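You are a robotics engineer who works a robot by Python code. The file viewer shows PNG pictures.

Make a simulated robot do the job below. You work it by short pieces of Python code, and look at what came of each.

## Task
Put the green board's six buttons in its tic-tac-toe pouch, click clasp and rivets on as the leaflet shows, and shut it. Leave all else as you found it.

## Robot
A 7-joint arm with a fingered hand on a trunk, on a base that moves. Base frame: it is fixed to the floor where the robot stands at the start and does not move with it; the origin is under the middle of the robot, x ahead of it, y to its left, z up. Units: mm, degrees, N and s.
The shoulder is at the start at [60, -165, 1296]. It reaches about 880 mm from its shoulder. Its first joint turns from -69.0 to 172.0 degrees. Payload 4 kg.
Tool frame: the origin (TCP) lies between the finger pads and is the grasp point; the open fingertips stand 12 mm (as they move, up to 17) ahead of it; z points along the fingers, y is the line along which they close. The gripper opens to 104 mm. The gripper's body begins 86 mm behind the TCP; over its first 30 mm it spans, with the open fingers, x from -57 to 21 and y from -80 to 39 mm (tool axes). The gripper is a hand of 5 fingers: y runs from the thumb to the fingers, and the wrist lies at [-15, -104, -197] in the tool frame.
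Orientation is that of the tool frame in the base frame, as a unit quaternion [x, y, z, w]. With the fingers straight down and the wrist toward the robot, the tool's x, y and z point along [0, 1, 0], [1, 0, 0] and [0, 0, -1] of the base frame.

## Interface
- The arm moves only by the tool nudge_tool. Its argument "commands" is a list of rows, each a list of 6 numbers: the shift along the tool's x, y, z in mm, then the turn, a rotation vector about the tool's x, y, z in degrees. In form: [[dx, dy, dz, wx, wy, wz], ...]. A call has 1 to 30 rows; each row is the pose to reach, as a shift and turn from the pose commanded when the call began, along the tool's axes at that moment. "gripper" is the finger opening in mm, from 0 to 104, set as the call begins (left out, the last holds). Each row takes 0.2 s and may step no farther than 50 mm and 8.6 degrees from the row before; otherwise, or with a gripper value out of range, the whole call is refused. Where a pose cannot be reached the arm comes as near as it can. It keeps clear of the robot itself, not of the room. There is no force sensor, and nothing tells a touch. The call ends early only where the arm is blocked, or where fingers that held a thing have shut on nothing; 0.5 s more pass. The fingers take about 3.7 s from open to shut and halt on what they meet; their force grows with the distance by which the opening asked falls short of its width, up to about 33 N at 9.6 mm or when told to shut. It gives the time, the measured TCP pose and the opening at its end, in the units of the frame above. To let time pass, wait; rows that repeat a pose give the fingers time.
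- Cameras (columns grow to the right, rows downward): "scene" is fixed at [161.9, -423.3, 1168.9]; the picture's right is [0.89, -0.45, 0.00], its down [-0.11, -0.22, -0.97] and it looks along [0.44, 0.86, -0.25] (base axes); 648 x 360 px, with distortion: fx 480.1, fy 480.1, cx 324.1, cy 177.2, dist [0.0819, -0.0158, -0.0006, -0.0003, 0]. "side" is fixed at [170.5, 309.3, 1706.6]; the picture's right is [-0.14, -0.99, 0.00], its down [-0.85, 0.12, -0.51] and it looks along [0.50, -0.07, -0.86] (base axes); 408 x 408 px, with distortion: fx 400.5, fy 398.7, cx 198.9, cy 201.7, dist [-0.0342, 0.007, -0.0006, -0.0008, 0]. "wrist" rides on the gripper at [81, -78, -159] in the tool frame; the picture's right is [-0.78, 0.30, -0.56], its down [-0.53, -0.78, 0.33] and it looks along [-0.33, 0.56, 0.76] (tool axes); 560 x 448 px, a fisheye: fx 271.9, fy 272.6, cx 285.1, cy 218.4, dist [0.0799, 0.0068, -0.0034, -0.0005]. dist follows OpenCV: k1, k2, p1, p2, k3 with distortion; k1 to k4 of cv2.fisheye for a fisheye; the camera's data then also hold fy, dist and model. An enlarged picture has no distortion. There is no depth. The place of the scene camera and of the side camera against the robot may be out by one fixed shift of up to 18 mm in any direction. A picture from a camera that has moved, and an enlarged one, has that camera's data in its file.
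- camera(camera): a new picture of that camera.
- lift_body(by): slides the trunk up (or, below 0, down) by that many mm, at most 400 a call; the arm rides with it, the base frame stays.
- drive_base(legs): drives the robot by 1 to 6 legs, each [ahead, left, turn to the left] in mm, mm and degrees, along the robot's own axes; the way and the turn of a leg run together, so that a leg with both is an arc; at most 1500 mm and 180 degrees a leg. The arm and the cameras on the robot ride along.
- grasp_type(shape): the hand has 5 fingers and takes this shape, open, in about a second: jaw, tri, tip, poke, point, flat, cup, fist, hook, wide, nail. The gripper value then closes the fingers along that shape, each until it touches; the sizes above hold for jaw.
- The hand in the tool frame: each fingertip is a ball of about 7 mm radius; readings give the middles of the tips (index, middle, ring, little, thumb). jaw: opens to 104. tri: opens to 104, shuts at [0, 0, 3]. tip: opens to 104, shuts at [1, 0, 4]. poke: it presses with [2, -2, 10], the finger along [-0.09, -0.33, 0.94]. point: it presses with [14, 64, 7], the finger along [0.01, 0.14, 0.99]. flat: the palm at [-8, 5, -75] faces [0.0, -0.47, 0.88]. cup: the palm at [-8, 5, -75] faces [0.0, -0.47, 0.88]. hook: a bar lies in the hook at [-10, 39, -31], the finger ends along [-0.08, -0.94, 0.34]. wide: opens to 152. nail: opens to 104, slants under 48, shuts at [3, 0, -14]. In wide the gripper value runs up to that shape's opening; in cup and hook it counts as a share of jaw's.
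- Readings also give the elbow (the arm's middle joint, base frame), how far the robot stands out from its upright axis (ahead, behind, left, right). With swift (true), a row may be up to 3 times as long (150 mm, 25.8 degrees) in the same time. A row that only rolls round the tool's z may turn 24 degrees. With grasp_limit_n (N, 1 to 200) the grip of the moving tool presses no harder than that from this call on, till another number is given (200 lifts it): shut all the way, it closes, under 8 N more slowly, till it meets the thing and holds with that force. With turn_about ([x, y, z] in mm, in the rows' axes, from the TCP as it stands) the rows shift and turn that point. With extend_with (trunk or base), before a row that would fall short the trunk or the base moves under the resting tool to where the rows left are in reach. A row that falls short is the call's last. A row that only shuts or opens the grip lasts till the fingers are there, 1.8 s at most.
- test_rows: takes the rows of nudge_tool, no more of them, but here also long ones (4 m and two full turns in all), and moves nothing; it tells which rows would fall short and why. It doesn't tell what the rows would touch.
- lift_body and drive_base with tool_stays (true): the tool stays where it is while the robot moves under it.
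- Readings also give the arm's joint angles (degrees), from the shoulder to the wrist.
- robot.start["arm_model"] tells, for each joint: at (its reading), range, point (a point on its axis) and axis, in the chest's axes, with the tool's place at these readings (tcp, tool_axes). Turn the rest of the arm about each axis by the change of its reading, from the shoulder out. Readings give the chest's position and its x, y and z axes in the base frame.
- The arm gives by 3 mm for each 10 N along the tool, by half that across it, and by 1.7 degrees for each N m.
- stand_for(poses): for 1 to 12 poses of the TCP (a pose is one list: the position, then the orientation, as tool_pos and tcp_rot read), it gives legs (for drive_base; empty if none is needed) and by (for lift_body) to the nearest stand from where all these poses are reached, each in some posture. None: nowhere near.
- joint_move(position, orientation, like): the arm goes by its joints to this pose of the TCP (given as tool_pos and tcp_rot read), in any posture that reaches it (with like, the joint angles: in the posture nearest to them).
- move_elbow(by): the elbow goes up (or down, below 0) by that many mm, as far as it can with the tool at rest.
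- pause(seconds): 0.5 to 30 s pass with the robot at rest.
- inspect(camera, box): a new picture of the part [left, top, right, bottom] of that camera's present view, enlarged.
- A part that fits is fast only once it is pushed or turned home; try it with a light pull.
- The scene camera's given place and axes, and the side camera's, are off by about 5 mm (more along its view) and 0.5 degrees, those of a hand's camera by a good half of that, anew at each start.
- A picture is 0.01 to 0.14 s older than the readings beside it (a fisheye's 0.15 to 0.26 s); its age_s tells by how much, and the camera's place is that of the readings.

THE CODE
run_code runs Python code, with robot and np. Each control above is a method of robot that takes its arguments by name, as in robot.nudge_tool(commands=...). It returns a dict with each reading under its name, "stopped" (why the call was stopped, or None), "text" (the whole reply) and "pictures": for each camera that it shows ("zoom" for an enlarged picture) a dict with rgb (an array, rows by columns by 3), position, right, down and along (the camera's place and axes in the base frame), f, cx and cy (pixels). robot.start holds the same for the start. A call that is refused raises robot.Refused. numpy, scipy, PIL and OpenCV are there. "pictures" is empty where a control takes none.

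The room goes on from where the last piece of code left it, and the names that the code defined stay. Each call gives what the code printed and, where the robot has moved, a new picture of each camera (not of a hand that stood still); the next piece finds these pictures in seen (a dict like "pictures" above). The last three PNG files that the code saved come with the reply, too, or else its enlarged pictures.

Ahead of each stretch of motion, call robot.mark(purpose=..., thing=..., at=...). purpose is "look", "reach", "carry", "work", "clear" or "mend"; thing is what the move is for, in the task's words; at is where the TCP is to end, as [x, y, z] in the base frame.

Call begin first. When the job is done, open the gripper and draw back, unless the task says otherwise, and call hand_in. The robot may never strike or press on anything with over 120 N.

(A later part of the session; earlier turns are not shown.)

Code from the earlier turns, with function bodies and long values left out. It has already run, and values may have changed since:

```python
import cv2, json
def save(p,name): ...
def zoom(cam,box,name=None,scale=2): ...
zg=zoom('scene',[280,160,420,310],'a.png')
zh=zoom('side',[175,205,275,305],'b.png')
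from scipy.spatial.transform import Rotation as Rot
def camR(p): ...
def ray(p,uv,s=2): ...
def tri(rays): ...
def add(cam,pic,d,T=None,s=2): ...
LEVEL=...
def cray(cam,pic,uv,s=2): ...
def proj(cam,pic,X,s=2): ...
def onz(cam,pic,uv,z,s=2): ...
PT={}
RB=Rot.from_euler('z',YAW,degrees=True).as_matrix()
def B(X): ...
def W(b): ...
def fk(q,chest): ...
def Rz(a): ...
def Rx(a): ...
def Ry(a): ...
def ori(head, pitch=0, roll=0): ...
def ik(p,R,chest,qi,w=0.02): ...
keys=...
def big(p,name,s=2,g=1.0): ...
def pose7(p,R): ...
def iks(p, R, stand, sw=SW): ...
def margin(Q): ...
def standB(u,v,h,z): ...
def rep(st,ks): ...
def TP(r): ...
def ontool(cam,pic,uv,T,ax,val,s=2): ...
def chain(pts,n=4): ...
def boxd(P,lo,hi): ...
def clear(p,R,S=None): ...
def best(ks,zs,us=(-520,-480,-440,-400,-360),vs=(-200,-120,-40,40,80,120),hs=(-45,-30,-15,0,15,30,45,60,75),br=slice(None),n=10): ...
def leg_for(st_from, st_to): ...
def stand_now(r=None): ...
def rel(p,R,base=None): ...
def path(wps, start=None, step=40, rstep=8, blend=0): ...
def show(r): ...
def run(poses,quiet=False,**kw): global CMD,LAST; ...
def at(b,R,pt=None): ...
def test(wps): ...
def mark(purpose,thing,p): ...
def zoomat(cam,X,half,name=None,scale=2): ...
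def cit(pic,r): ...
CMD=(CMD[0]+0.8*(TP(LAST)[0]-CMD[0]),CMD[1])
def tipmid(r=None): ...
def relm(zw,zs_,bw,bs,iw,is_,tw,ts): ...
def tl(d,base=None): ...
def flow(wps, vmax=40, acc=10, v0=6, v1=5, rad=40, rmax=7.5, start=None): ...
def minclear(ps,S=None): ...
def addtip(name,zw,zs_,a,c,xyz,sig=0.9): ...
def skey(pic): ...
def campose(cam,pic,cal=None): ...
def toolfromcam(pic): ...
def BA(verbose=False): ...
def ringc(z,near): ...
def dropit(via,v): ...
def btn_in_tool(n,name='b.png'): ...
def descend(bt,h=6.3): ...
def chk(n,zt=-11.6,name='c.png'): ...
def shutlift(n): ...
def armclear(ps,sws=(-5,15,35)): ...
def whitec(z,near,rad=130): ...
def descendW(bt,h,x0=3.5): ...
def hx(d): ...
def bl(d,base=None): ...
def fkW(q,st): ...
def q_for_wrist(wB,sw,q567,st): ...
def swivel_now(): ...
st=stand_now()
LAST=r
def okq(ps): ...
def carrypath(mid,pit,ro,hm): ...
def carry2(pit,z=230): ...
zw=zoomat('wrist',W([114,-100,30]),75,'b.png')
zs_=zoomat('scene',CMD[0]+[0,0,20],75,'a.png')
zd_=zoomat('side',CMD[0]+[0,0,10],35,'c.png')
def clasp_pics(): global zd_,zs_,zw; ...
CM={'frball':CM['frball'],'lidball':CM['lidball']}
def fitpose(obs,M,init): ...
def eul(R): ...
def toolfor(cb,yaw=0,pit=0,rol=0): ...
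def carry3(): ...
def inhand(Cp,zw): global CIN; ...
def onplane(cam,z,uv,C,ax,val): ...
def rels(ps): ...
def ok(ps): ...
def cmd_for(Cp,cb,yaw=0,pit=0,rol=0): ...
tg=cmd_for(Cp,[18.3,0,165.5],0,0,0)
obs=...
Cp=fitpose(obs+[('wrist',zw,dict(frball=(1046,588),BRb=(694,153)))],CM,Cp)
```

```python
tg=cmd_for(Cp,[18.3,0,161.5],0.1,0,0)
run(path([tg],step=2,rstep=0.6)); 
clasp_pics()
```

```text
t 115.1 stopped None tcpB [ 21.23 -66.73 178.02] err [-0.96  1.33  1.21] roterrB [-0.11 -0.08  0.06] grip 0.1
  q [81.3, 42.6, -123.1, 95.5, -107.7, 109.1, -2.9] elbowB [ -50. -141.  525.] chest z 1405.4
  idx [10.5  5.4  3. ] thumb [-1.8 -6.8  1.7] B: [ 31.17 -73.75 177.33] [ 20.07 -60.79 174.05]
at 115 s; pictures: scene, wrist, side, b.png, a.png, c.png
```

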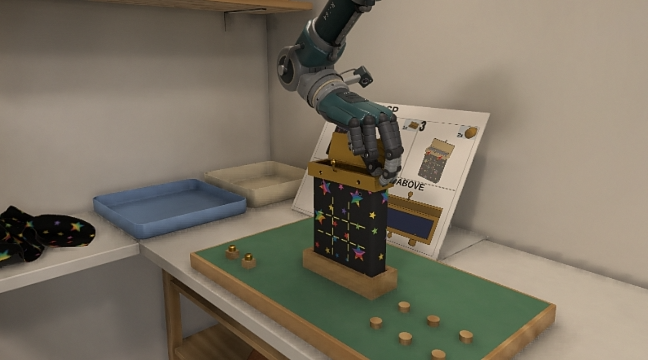

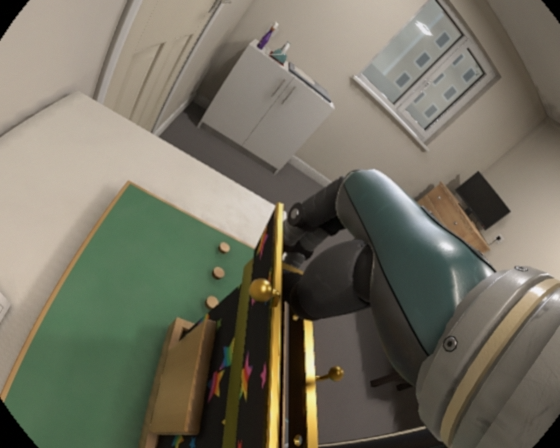

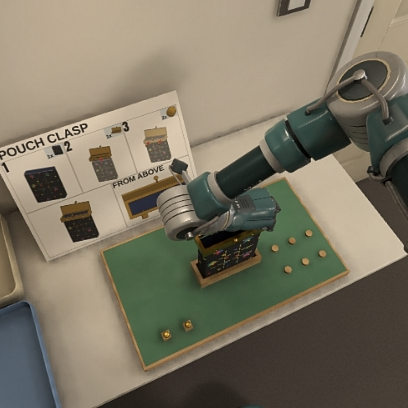

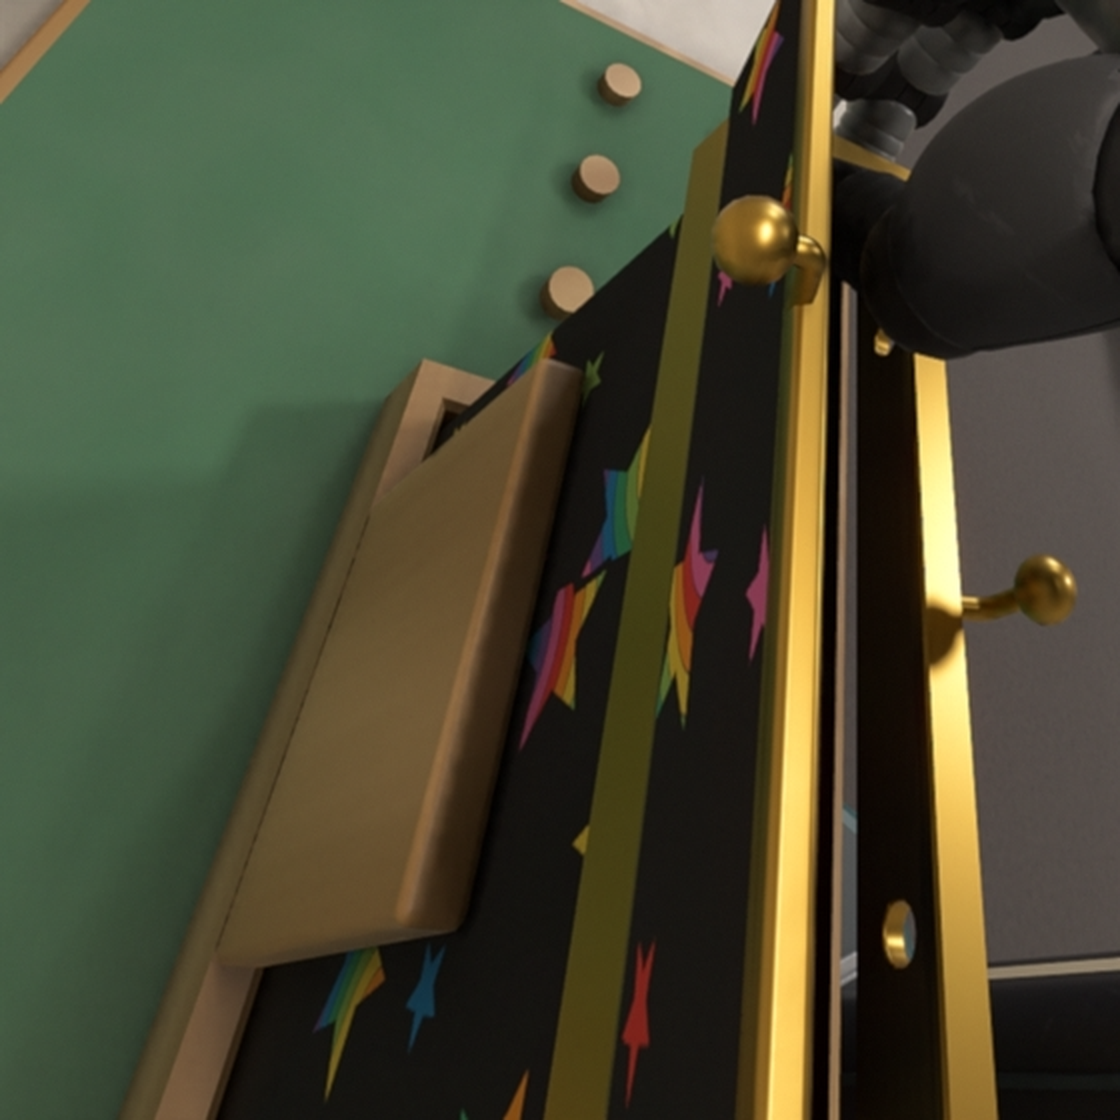

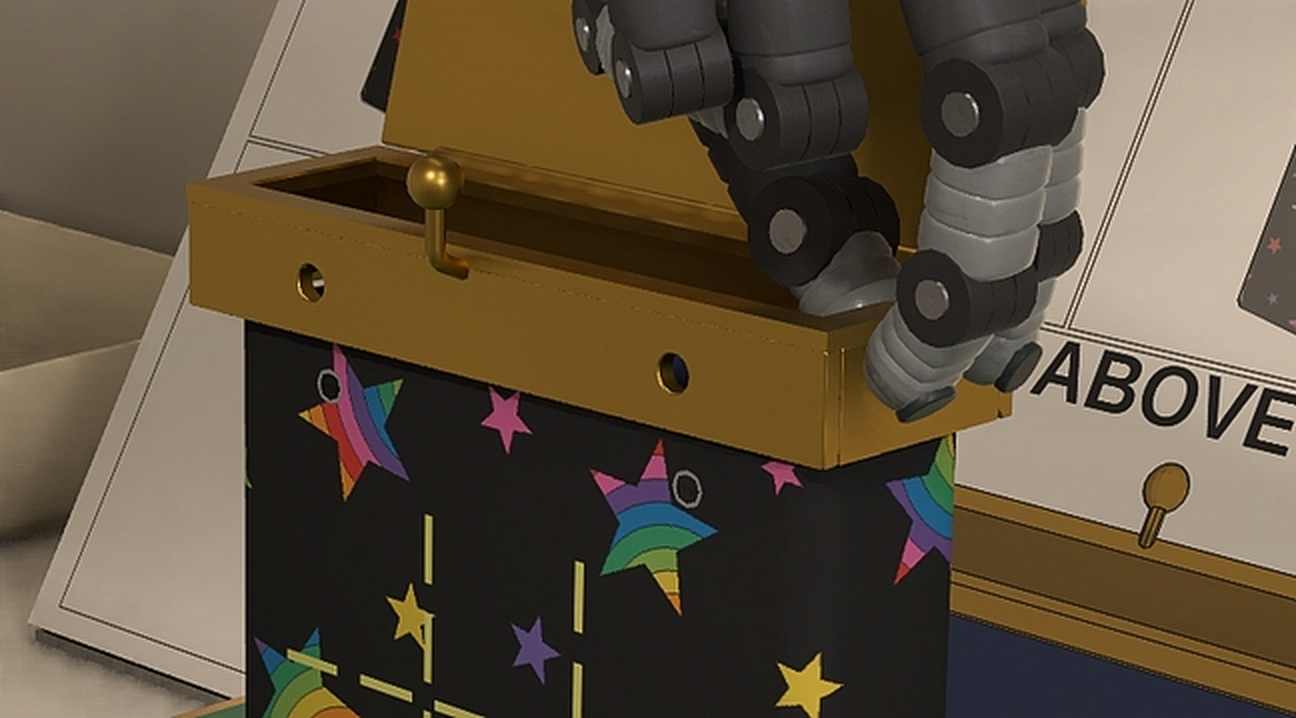

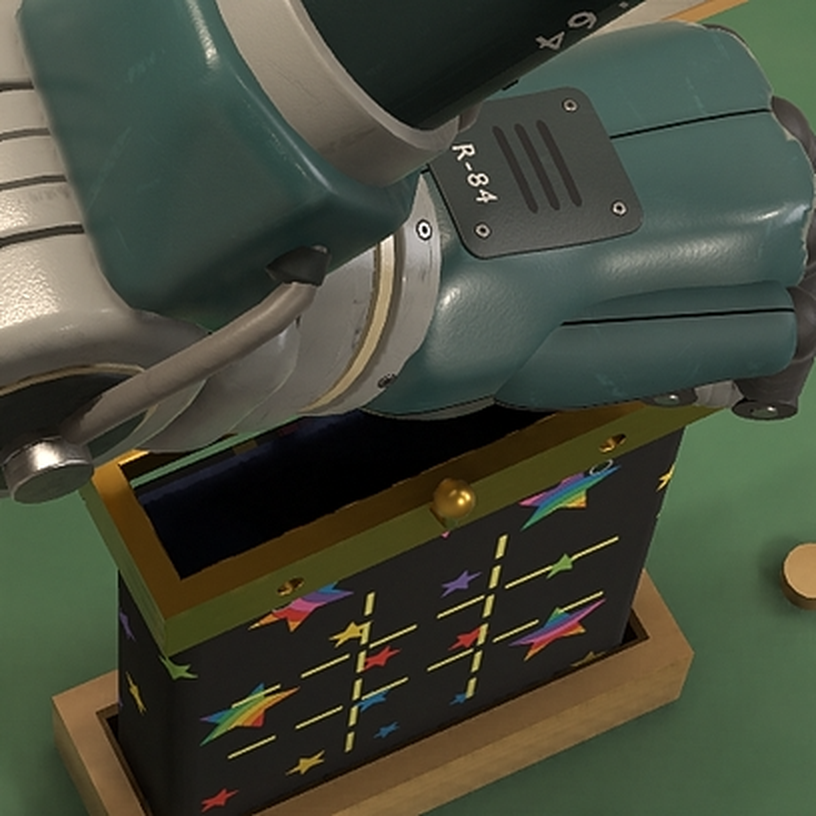

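```python
obs=[('scene',zs_,dict(frball=(434,180),FLt=(187,183),FLb=(190,301),FRb=(822,470),FRt=(825,331),hL=(311,282),hR=(672,373),BRb=(1011,414))),('side',zd_,dict(frball=(454,498),FLt=(164,616),FLi=(179,578),hL=(290,585),hR=(612,442)))]
Cp=fitpose(obs,CM,(W([19,0,162]),RB)); inhand(Cp,zw)
assert np.abs(B(Cp[0])[:2]-[18.3,0]).max()<2 and abs(eul(Cp[1])[0])<1
run([cmd_for(Cp,[18.3,0,161],0.1),cmd_for(Cp,[18.3,0,160],0.1),cmd_for(Cp,[18.3,0,158.5],0.1,0,-0.3),cmd_for(Cp,[18.3,0,156.5],0.1,0,-0.7),cmd_for(Cp,[18.3,0,154.5],0.1,0,-1)])
clasp_pics()
```

```text
res [('sc', 'frball', 0.1), ('sc', 'FLt', 0.1), ('sc', 'FLb', 0.3), ('sc', 'FRb', 0.2), ('sc', 'FRt', 0.4), ('sc', 'hL', 0.2), ('sc', 'hR', 0.2), ('sc', 'BRb', 0.0), ('si', 'frball', 0.1), ('si', 'FLt', 0.3), ('si', 'FLi', 0.3), ('si', 'hL', 0.2), ('si', 'hR', 0.3)]
clasp B [ 18.98   0.94 160.41] [ 0.5  -0.02 -0.34] in hand [ -9.12 -68.2   -8.04] [ 5.82 -0.58 19.63]
[array([ 11.95, -74.6 ,  14.75]), array([ -7.7 , -74.16,  14.48]), array([  0.96, -61.51,  11.58])]
t 116.4 stopped None tcpB [ 18.87 -66.96 171.72] err [-2.17  1.87  0.03] roterrB [ 0.01  0.04 -0.04] grip 0.2
  q [80.5, 42.1, -123.2, 94.8, -107.6, 109.2, -2.3] elbowB [ -48. -139.  521.] chest z 1405.4
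  idx [10.5  5.4  3. ] thumb [-1.8 -6.8  1.7] B: [ 28.74 -74.07 171.08] [ 17.75 -61.05 167.69]
at 116 s; pictures: scene, wrist, side, b.png, a.png, c.png
```

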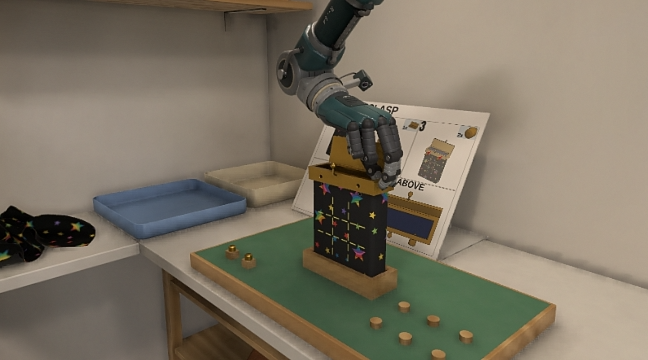

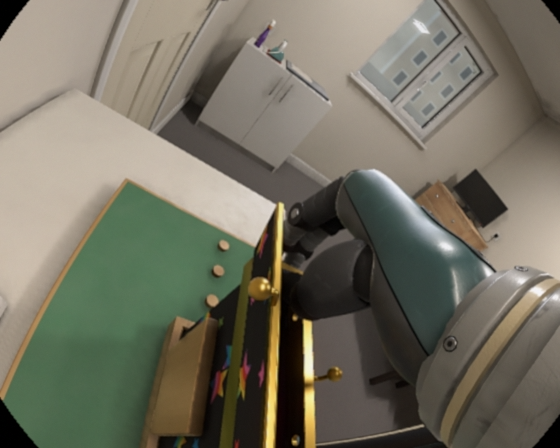

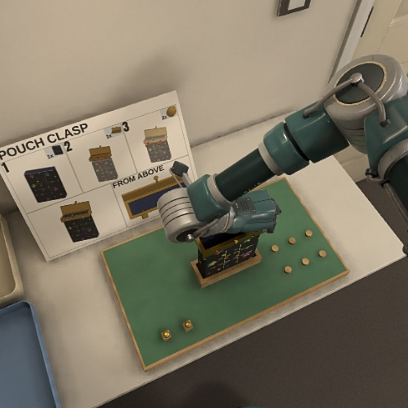

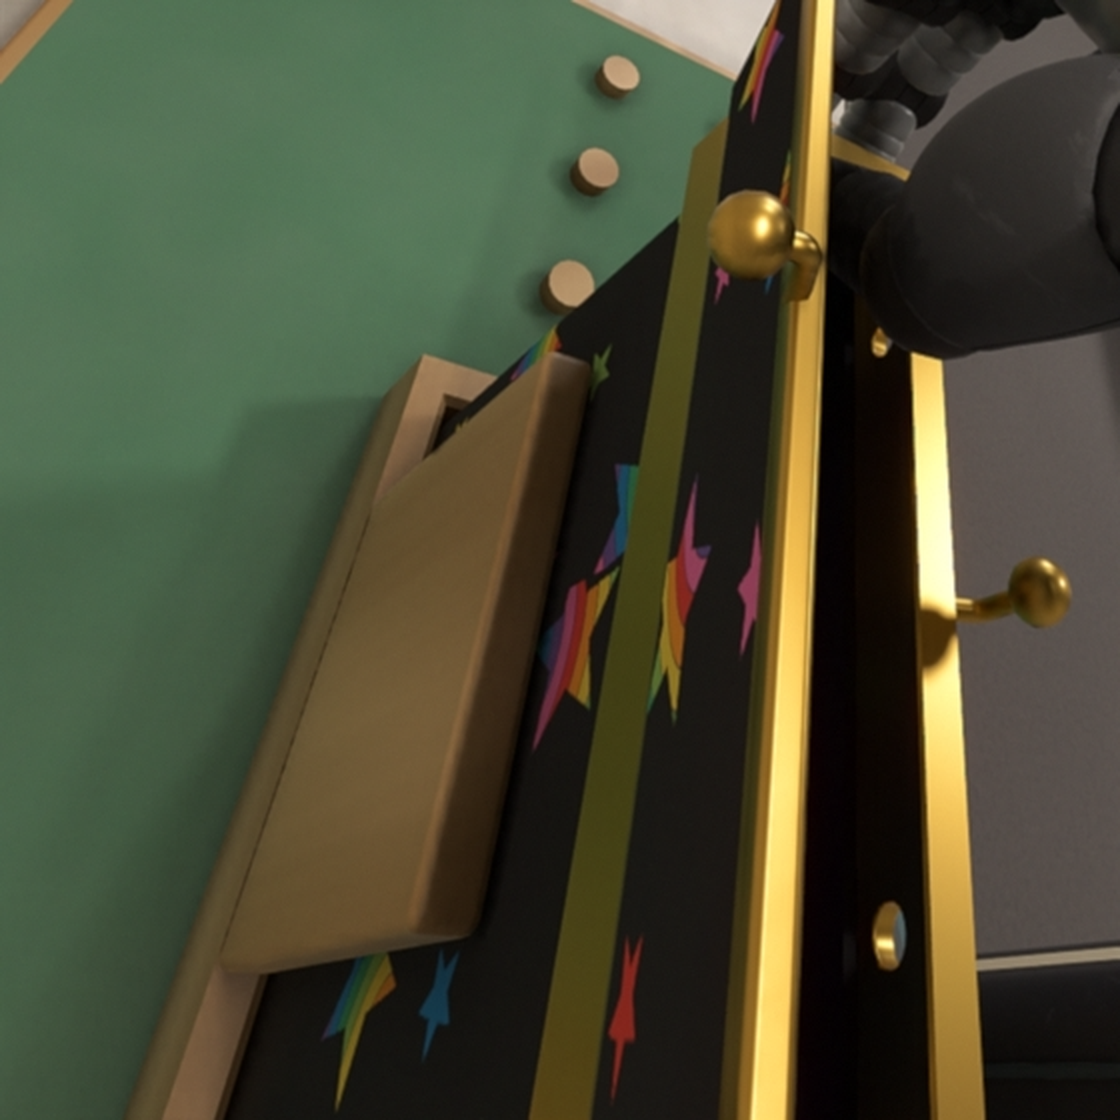

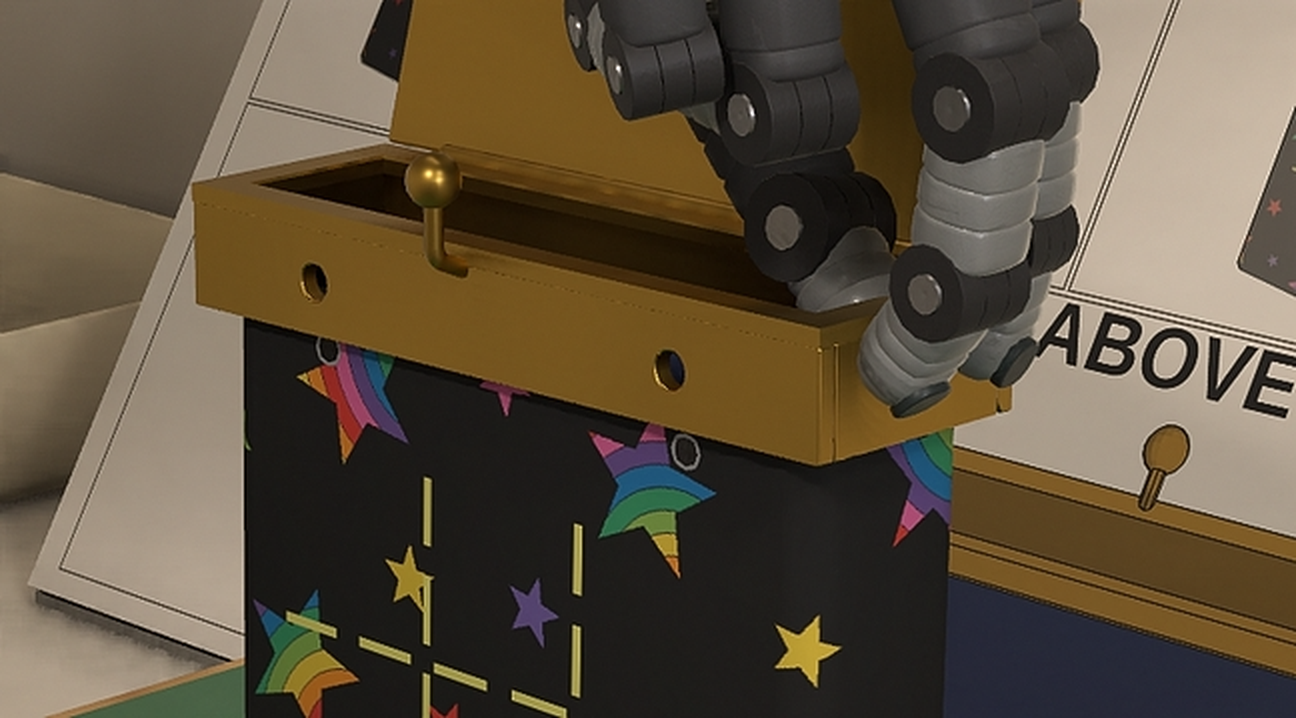

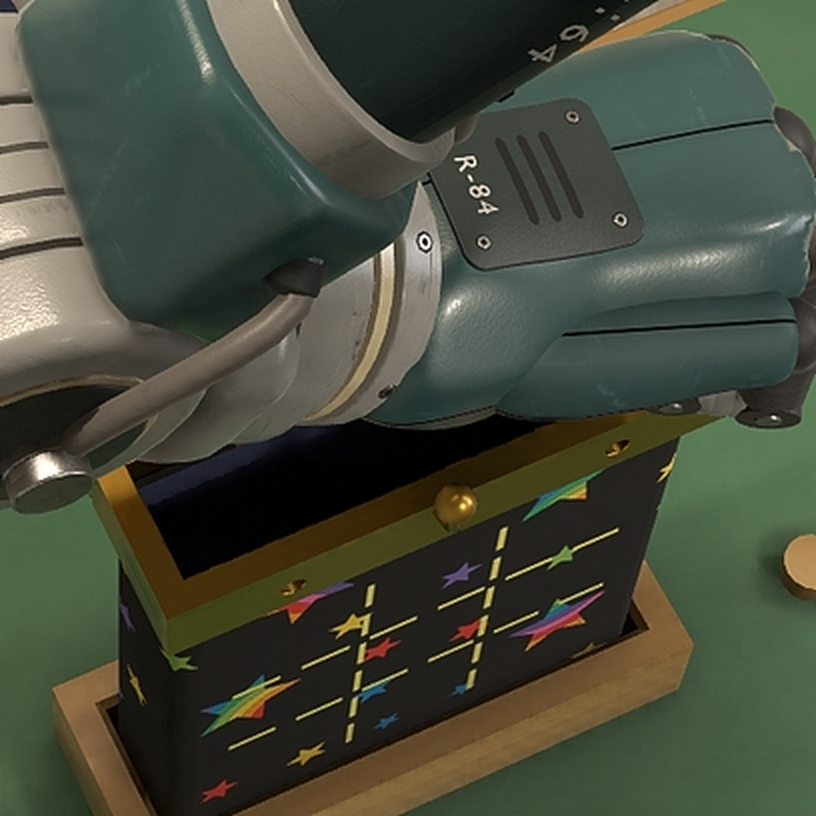

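```python
obs=[('scene',zs_,dict(frball=(433,179),FLt=(192,184),FLb=(197,302),FRb=(819,466),FRt=(819,328),hL=(315,282),hR=(669,370),BRb=(1010,410))),('side',zd_,dict(frball=(456,504),FLt=(168,618),FLi=(183,579),hL=(293,587),hR=(616,448)))]
Cp=fitpose(obs,CM,(W([19,0,155]),RB)); inhand(Cp,zw)
assert B(Cp[0])[2]<156
mark('clear','clasp',CMD[0])
run([CMD],gripper=24); print(LAST['fingertips'])
def top_pics(w=True):
    global zs_,zd_
    zs_=zoom('scene',[283,135,419,211],'a.png'); zd_=zoom('side',[185,200,275,290],'c.png')
top_pics()
```

```text
res [('sc', 'frball', 0.2), ('sc', 'FLt', 0.1), ('sc', 'FLb', 0.4), ('sc', 'FRb', 0.2), ('sc', 'FRt', 0.3), ('sc', 'hL', 0.3), ('sc', 'hR', 0.0), ('sc', 'BRb', 0.1), ('si', 'frball', 0.1), ('si', 'FLt', 0.2), ('si', 'FLi', 0.2), ('si', 'hL', 0.3), ('si', 'hR', 0.5)]
clasp B [ 18.1   -0.57 154.83] [-0.44 -0.21 -1.14] in hand [ -7.86 -68.66  -7.92] [ 5.29 -0.47 19.53]
[array([ 11.37, -74.77,  14.85]), array([ -8.29, -74.53,  14.61]), array([  0.25, -61.79,  11.72])]
t 118.1 stopped None tcpB [ 19.06 -67.02 172.12] err [-1.97  1.81  0.43] roterrB [ 0.12  0.02 -0.03] grip 25.5
  q [80.6, 42.2, -123.2, 94.9, -107.6, 109.1, -2.4] elbowB [ -48. -139.  521.] chest z 1405.4
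  idx [ 9.  19.   3.9] thumb [  0.1 -19.6   3.9] B: [ 26.07 -86.97 175.32] [ 21.1  -50.13 161.64]
[[9.0, 19.0, 3.9], [-8.9, 18.4, 4.1], [-24.9, -7.8, -57.1], [-36.7, -8.0, -62.2], [0.1, -19.6, 3.9]]
at 118 s; pictures: scene, wrist, side, a.png, c.png
```

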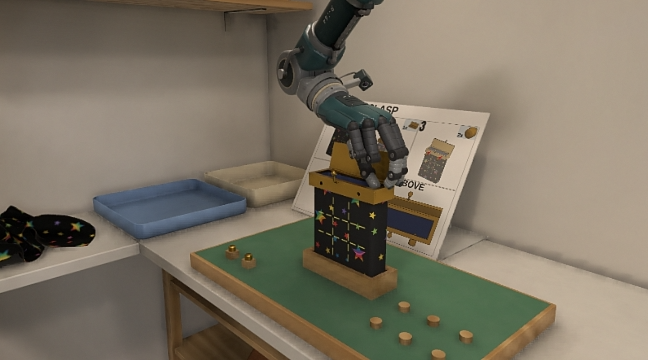

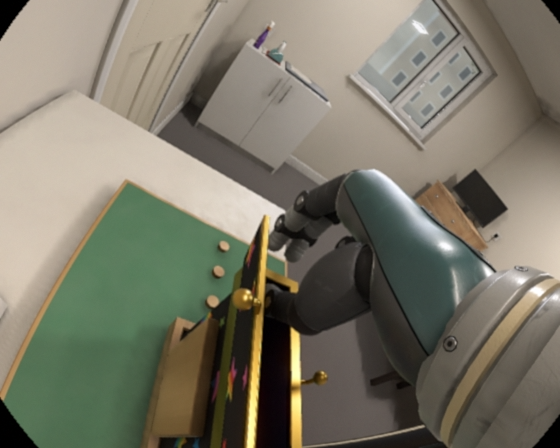

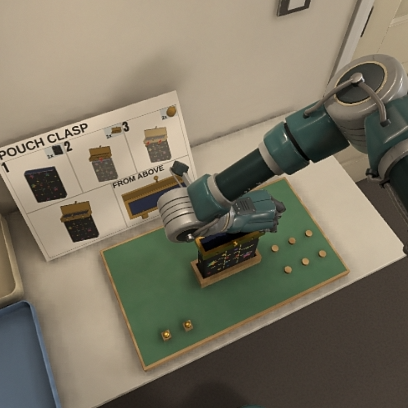

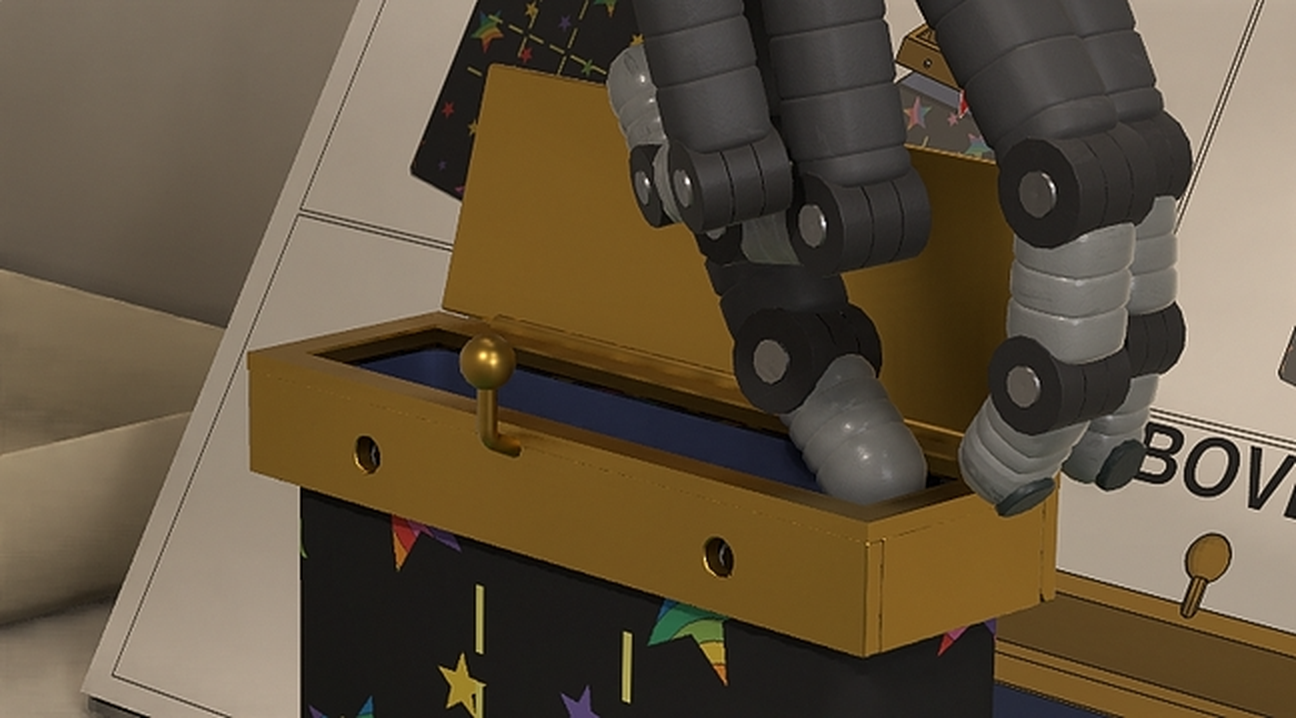

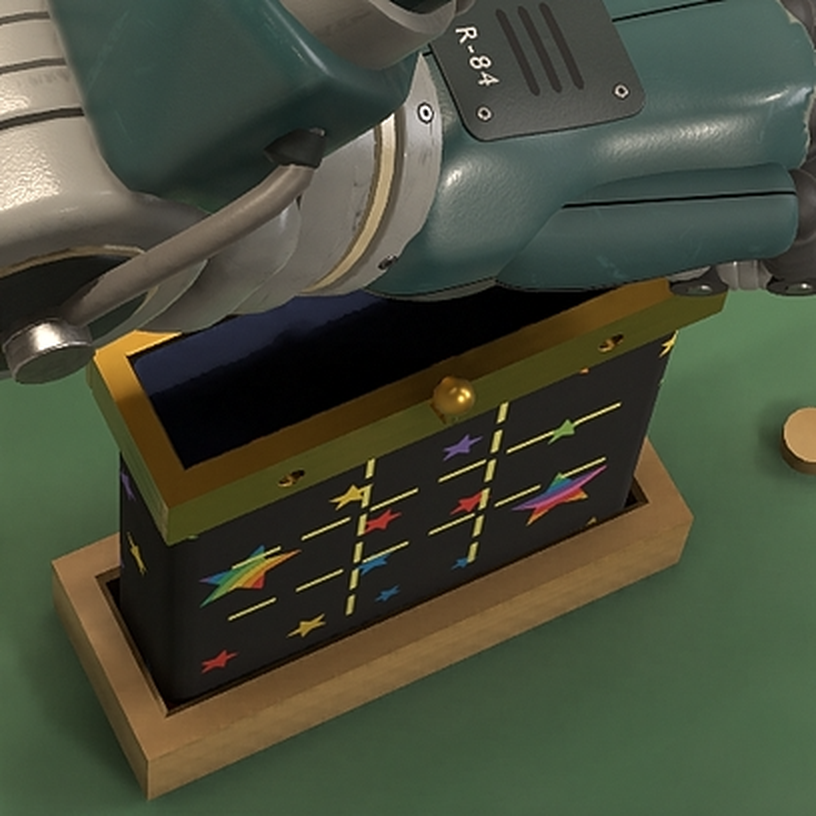

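```python
obs=[('scene',zs_,dict(frball=(487,361),FLt=(247,353),FLb=(251,471),FRb=(866,657),FRt=(868,520),hL=(367,454),hR=(718,556),BRb=(1055,597))),('side',zd_,dict(frball=(453,396),FLt=(167,507),FLi=(183,469),hL=(291,478),hR=(610,343)))]
Cp=fitpose(obs,CM,(W([19,0,143]),RB)); print(B(Cp[0]),eul(Cp[1]),B(PT['eL']),B(PT['eR']))
zrest_s,zrest_d=zs_,zd_
zh1=zoomat('scene',PT['eR'],20,'b.png')
for name,pz in [('ends',([18,0,165],ori(-90))),('railsF',([18,-20,170],ori(180))),('mid',([0,-12,170],ori(-90,0,0)))]:
    keys['x']=pz; print(name,end=' '); rep(st,['x'])
```

```text
res [('sc', 'frball', 0.1), ('sc', 'FLt', 0.3), ('sc', 'FLb', 0.3), ('sc', 'FRb', 0.4), ('sc', 'FRt', 0.4), ('sc', 'hL', 0.0), ('sc', 'hR', 0.1), ('sc', 'BRb', 0.1), ('si', 'frball', 0.0), ('si', 'FLt', 0.3), ('si', 'FLi', 0.1), ('si', 'hL', 0.3), ('si', 'hR', 0.4)]
[ 18.7   -0.66 143.24] [-0.36 -0.16 -0.11] [ -0.02  40.05 150.95] [  0.02 -40.05 150.93]
ends x         ..0010...................01123443200.|..0010...................0000........ [  87.   43. -125.  102. -105.   91.   -5.]
railsF x         ......................01123345554210.|......................01123345554210. [  79.   54. -111.   81.  -65.   86.   41.]
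mid x         ..0010...................0012334210..|..0010...................000......... [  88.   46. -127.  107. -106.   91.   -2.]
at 118 s; pictures: b.png
```

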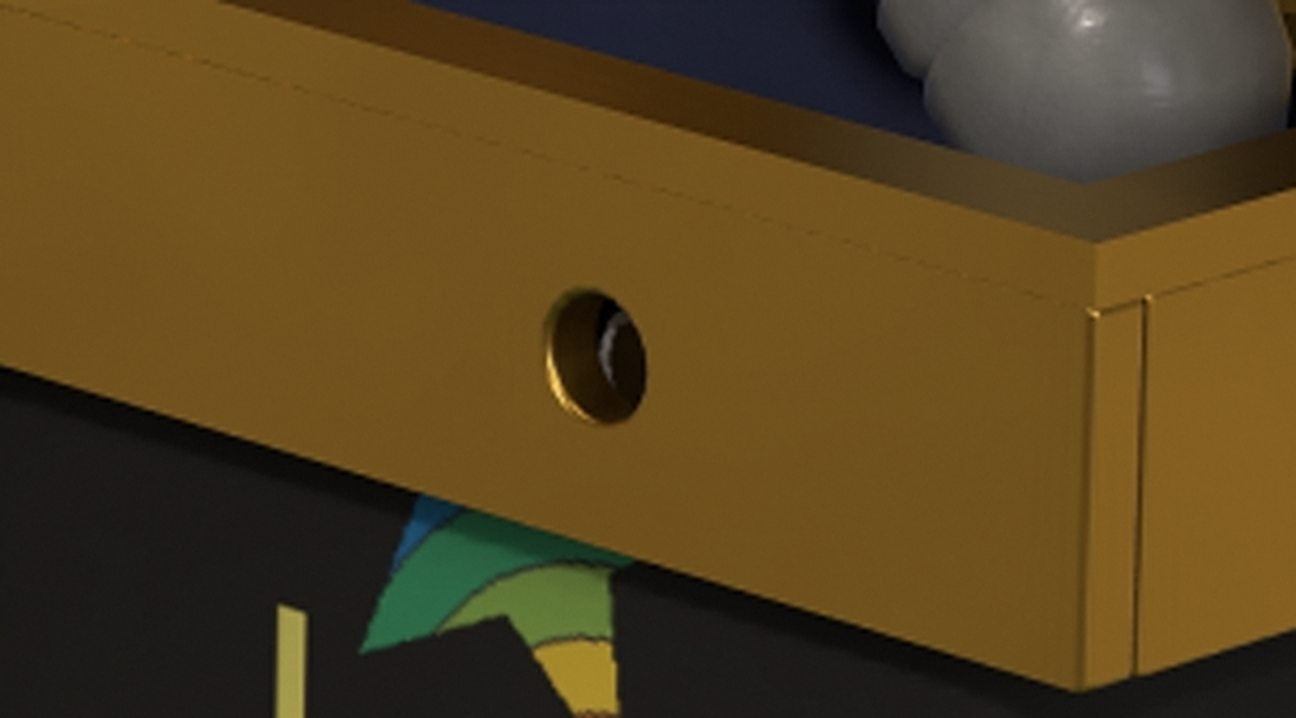

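```python
Rq=ori(-90); OFF=np.array([1.7,-1.3,-0.5])
tg=(W(np.array([19.5,-0.6,192])+OFF),Rq); mark('work','clasp',W([19.5,0,165]))
ps=flow([bl([0,0,32]),(W(np.array([19.5,-25,205])+OFF),ori(-91,-5)),tg],vmax=14,acc=4,v0=10,v1=6,rad=12,rmax=3.5); print(len(ps)); assert ok(ps+[(W([21,-2,145]),Rq)])
run(ps,gripper=104)
r=robot.grasp_type(shape='wide'); LAST=r
run(path([(W(np.array([19.5,-0.6,180])+OFF),Rq)],step=2),gripper=119); print(LAST['fingertips'])
top_pics()
```

```text
11
t 120.9 stopped None tcpB [ 17.64  -1.8  192.52] err [-3.56  0.1   1.02] roterrB [ 0.11 -0.02 -0.16] grip 102.1
  q [84.4, 48.2, -116.2, 105.3, -107.7, 98.6, -6.8] elbowB [ -56. -172.  544.] chest z 1405.4
  idx [ 8.7 58.2  4.2] thumb [ -0.4 -58.9   1.6] B: [ 26.17 -60.01 188.2 ] [ 17.4   57.11 191.03]
t 123.5 stopped None tcpB [ 19.27  -1.55 180.32] err [-1.93  0.35  0.82] roterrB [ 0.11 -0.02 -0.16] grip 119.9
  q [83.1, 47.5, -116.5, 103.8, -108.5, 97.4, -6.8] elbowB [ -59. -168.  541.] chest z 1405.4
  idx [ 5.7 66.1 -2.2] thumb [  0.  -66.8  -2.5] B: [ 24.79 -67.67 182.39] [ 19.46  65.24 182.95]
[[5.7, 66.1, -2.2], [-10.8, 67.2, -1.3], [-26.0, 66.4, -4.6], [-42.8, 64.1, -23.6], [0.0, -66.8, -2.5]]
at 124 s; pictures: scene, wrist, side, a.png, c.png
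```

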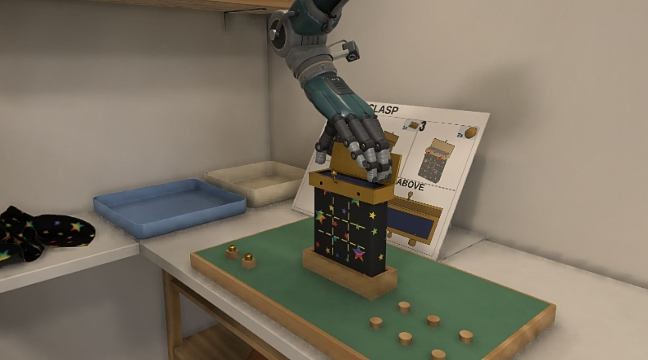

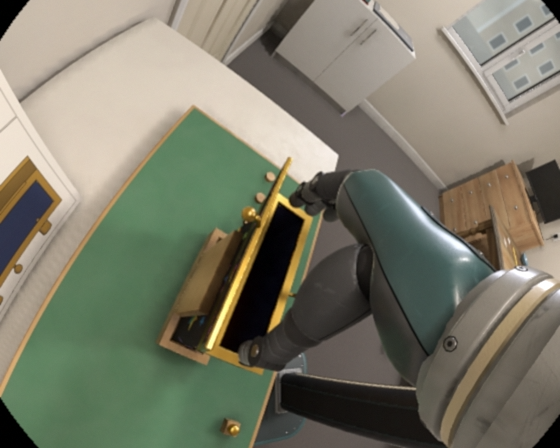

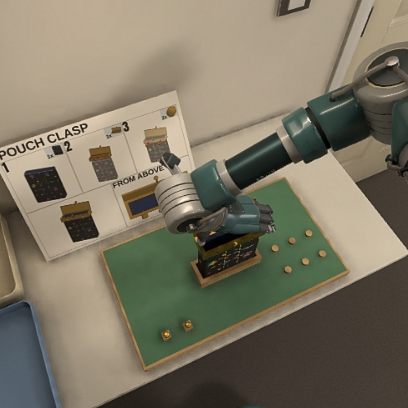

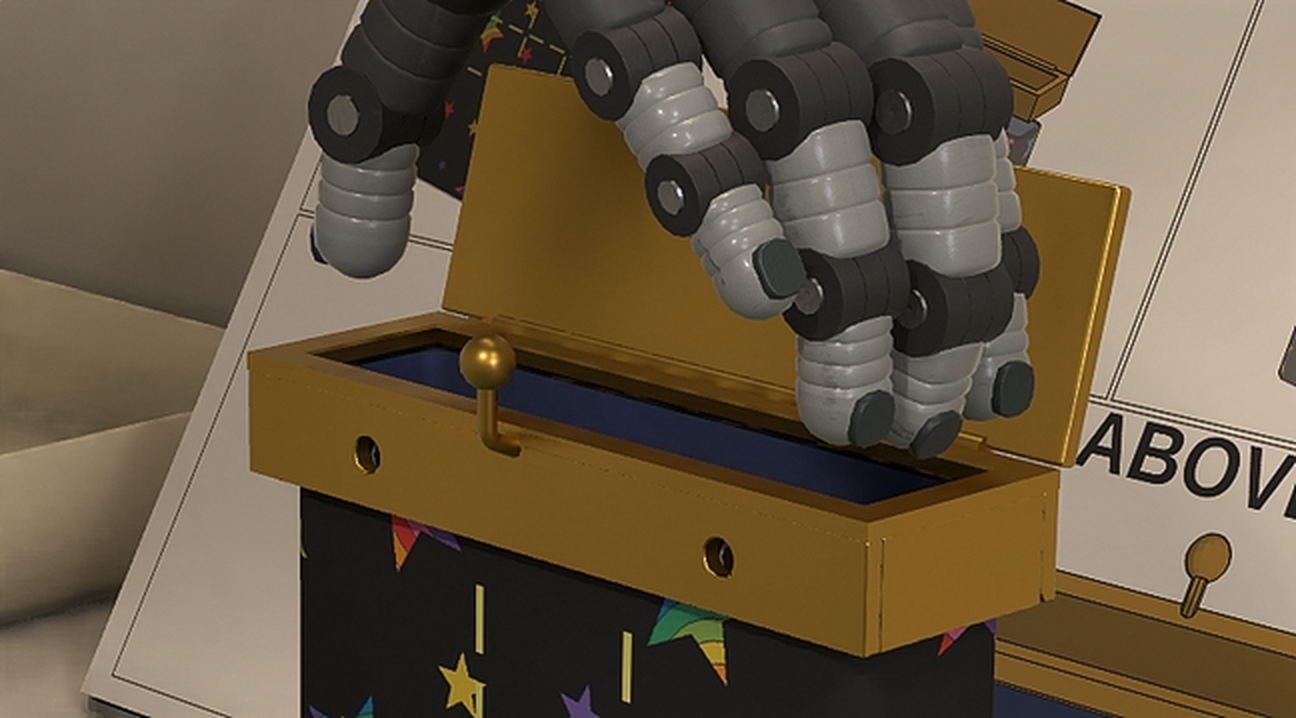

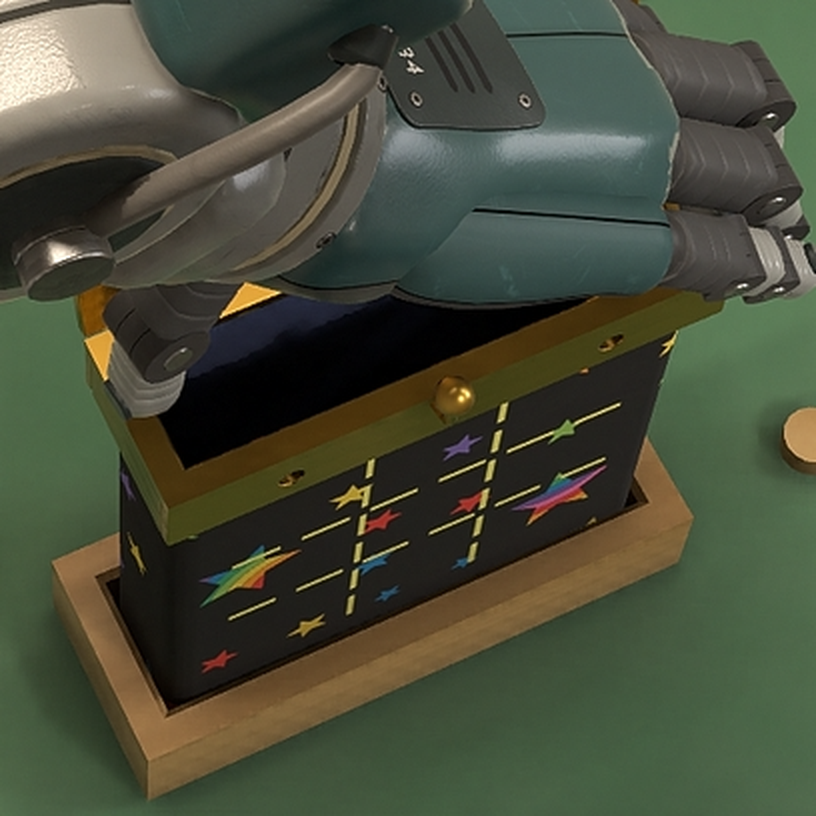

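```python
run([bl([0,0.6,-d]) for d in (4,8,11,13,15,17,19,20)]); print(LAST['fingertips'])
top_pics()
def shift(z0,z1,uv,h=22,s=14):
    a=cv2.cvtColor(z0['rgb'],cv2.COLOR_RGB2GRAY);b_=cv2.cvtColor(z1['rgb'],cv2.COLOR_RGB2GRAY)
    a=cv2.resize(a,None,fx=2,fy=2,interpolation=cv2.INTER_CUBIC);b_=cv2.resize(b_,None,fx=2,fy=2,interpolation=cv2.INTER_CUBIC)
    u,v=[int(x) for x in uv]; m=cv2.matchTemplate(b_[v-h-s:v+h+s+1,u-h-s:u+h+s+1],a[v-h:v+h+1,u-h:u+h+1],cv2.TM_CCOEFF_NORMED)
    j,i=np.unravel_index(m.argmax(),m.shape); sub=lambda l,c,r:0.5*(l-r)/(l-2*c+r)
    du=sub(*m[j,i-1:i+2]) if 0<i<m.shape[1]-1 else 0; dv=sub(*m[j-1:j+2,i]) if 0<j<m.shape[0]-1 else 0
    return np.array([i-s+du,j-s+dv]),m.max()
def track(s=22):
    o=[]
    for cam,z0,z1,d in [('scene',zrest_s,zs_,dict(frball=(487,361),hL=(367,454),hR=(718,556))),('side',zrest_d,zd_,dict(frball=(453,396),FLi=(183,469),hL=(291,478),hR=(610,343)))]:
        dd={}
        for k,uv in d.items():
            sft,q=shift(z0,z1,uv,s=s)
            if q>0.8: dd[k]=tuple(np.array(uv)+sft)
        o.append((cam,z1,dd))
    C=fitpose(o,CM,(W([19,0,143]),RB)); print('clasp',B(C[0]),eul(C[1]))
    print('pouch shift px scene',shift(zrest_s,zs_,(480,645),14),shift(zrest_s,zs_,(720,676),14),'side',shift(zrest_d,zd_,(462,446),16),shift(zrest_d,zd_,(247,575)),shift(zrest_d,zd_,(566,431),14)); return C
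Cp=track()
```

```text
t 125.6 stopped None tcpB [ 20.08  -0.23 166.82] err [-1.12  1.07  7.32] roterrB [-0.47 -0.05 -0.39] grip 118.4
  q [81.3, 46.0, -116.7, 101.5, -109.2, 96.6, -6.9] elbowB [ -56. -160.  532.] chest z 1406.2
  idx [ 5.9 65.8 -0.8] thumb [  0.8 -68.4  -3.2] B: [ 25.54 -66.06 168.16] [ 21.35  68.19 169.46]
[[5.9, 65.8, -0.8], [-11.0, 67.9, -2.3], [-26.0, 66.4, -4.6], [-42.8, 64.1, -23.6], [0.8, -68.4, -3.2]]
res [('sc', 'frball', 0.1), ('sc', 'hL', 0.2), ('sc', 'hR', 0.1), ('si', 'frball', 0.0), ('si', 'FLi', 0.2), ('si', 'hL', 0.0), ('si', 'hR', 0.3)]
clasp [ 18.49  -0.55 141.88] [-0.24  0.32  0.03]
pouch shift px scene (array([ 0.31, -0.21]), np.float32(0.9872549)) (array([0.63, 0.27]), np.float32(0.9806524)) side (array([-0.54,  0.02]), np.float32(0.9801572)) (array([-0.5 , -0.29]), np.float32(0.9885509)) (array([-0.47, -0.36]), np.float32(0.9817626))
at 126 s; pictures: scene, wrist, side, a.png, c.png
```

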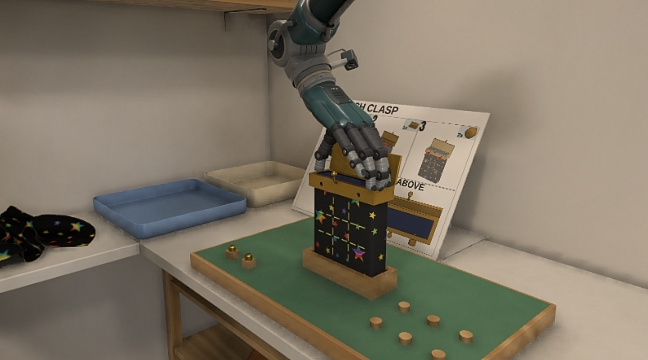

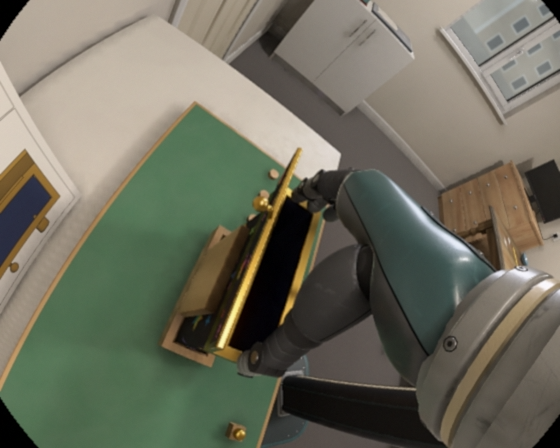

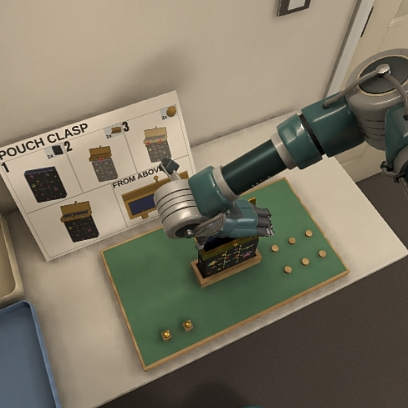

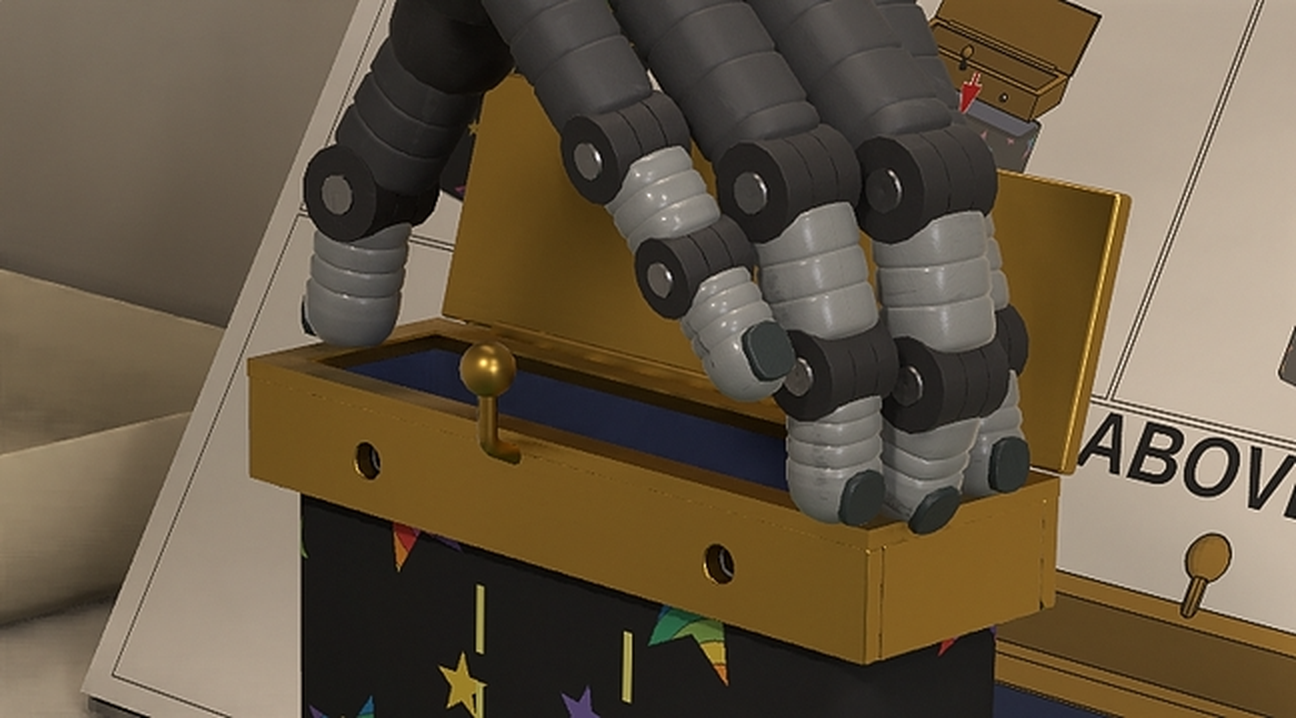

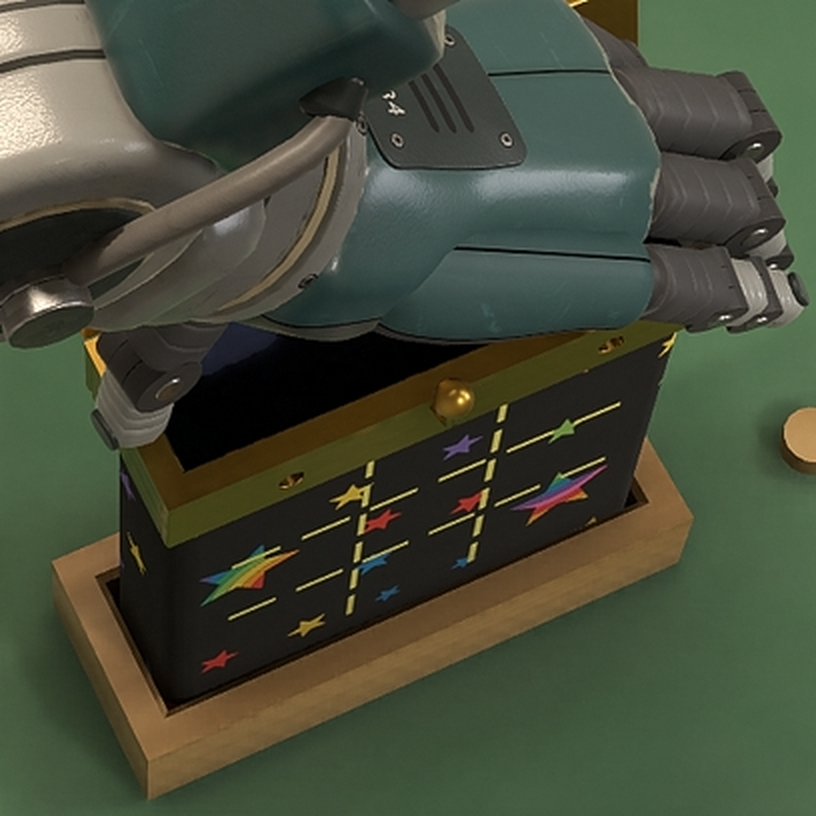

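```python
mark('clear','clasp',bl([0,0,42])[0])
run(flow([bl([0,0,42])],vmax=15,acc=5,v0=4,v1=8))
top_pics(); Cp=track(); zh2=zoomat('scene',PT['eR'],20,'b.png')
```

```text
t 127.2 stopped None tcpB [ 19.21   0.34 203.12] err [-1.99  1.64  1.62] roterrB [ 0.11 -0.02 -0.16] grip 116.6
  q [85.9, 48.3, -116.4, 105.9, -106.6, 99.3, -6.9] elbowB [ -59. -171.  553.] chest z 1405.6
  idx [ 5.9 65.8 -0.8] thumb [ -0.4 -66.8  -2.8] B: [ 24.93 -65.47 203.79] [ 19.    67.14 206.05]
res [('sc', 'frball', 0.1), ('sc', 'hL', 0.2), ('sc', 'hR', 0.1), ('si', 'frball', 0.0), ('si', 'FLi', 0.1), ('si', 'hL', 0.1), ('si', 'hR', 0.3)]
clasp [ 18.57  -0.2  141.87] [-0.18  0.34 -0.02]
pouch shift px scene (array([-0.7 , -0.83]), np.float32(0.9814261)) (array([-0.53, -1.37]), np.float32(0.9660873)) side (array([-2.  , -0.09]), np.float32(0.9953014)) (array([-1.5 ,  0.24]), np.float32(0.99205416)) (array([-2.18, -0.25]), np.float32(0.98917466))
at 127 s; pictures: scene, wrist, side, a.png, c.png, b.png
```

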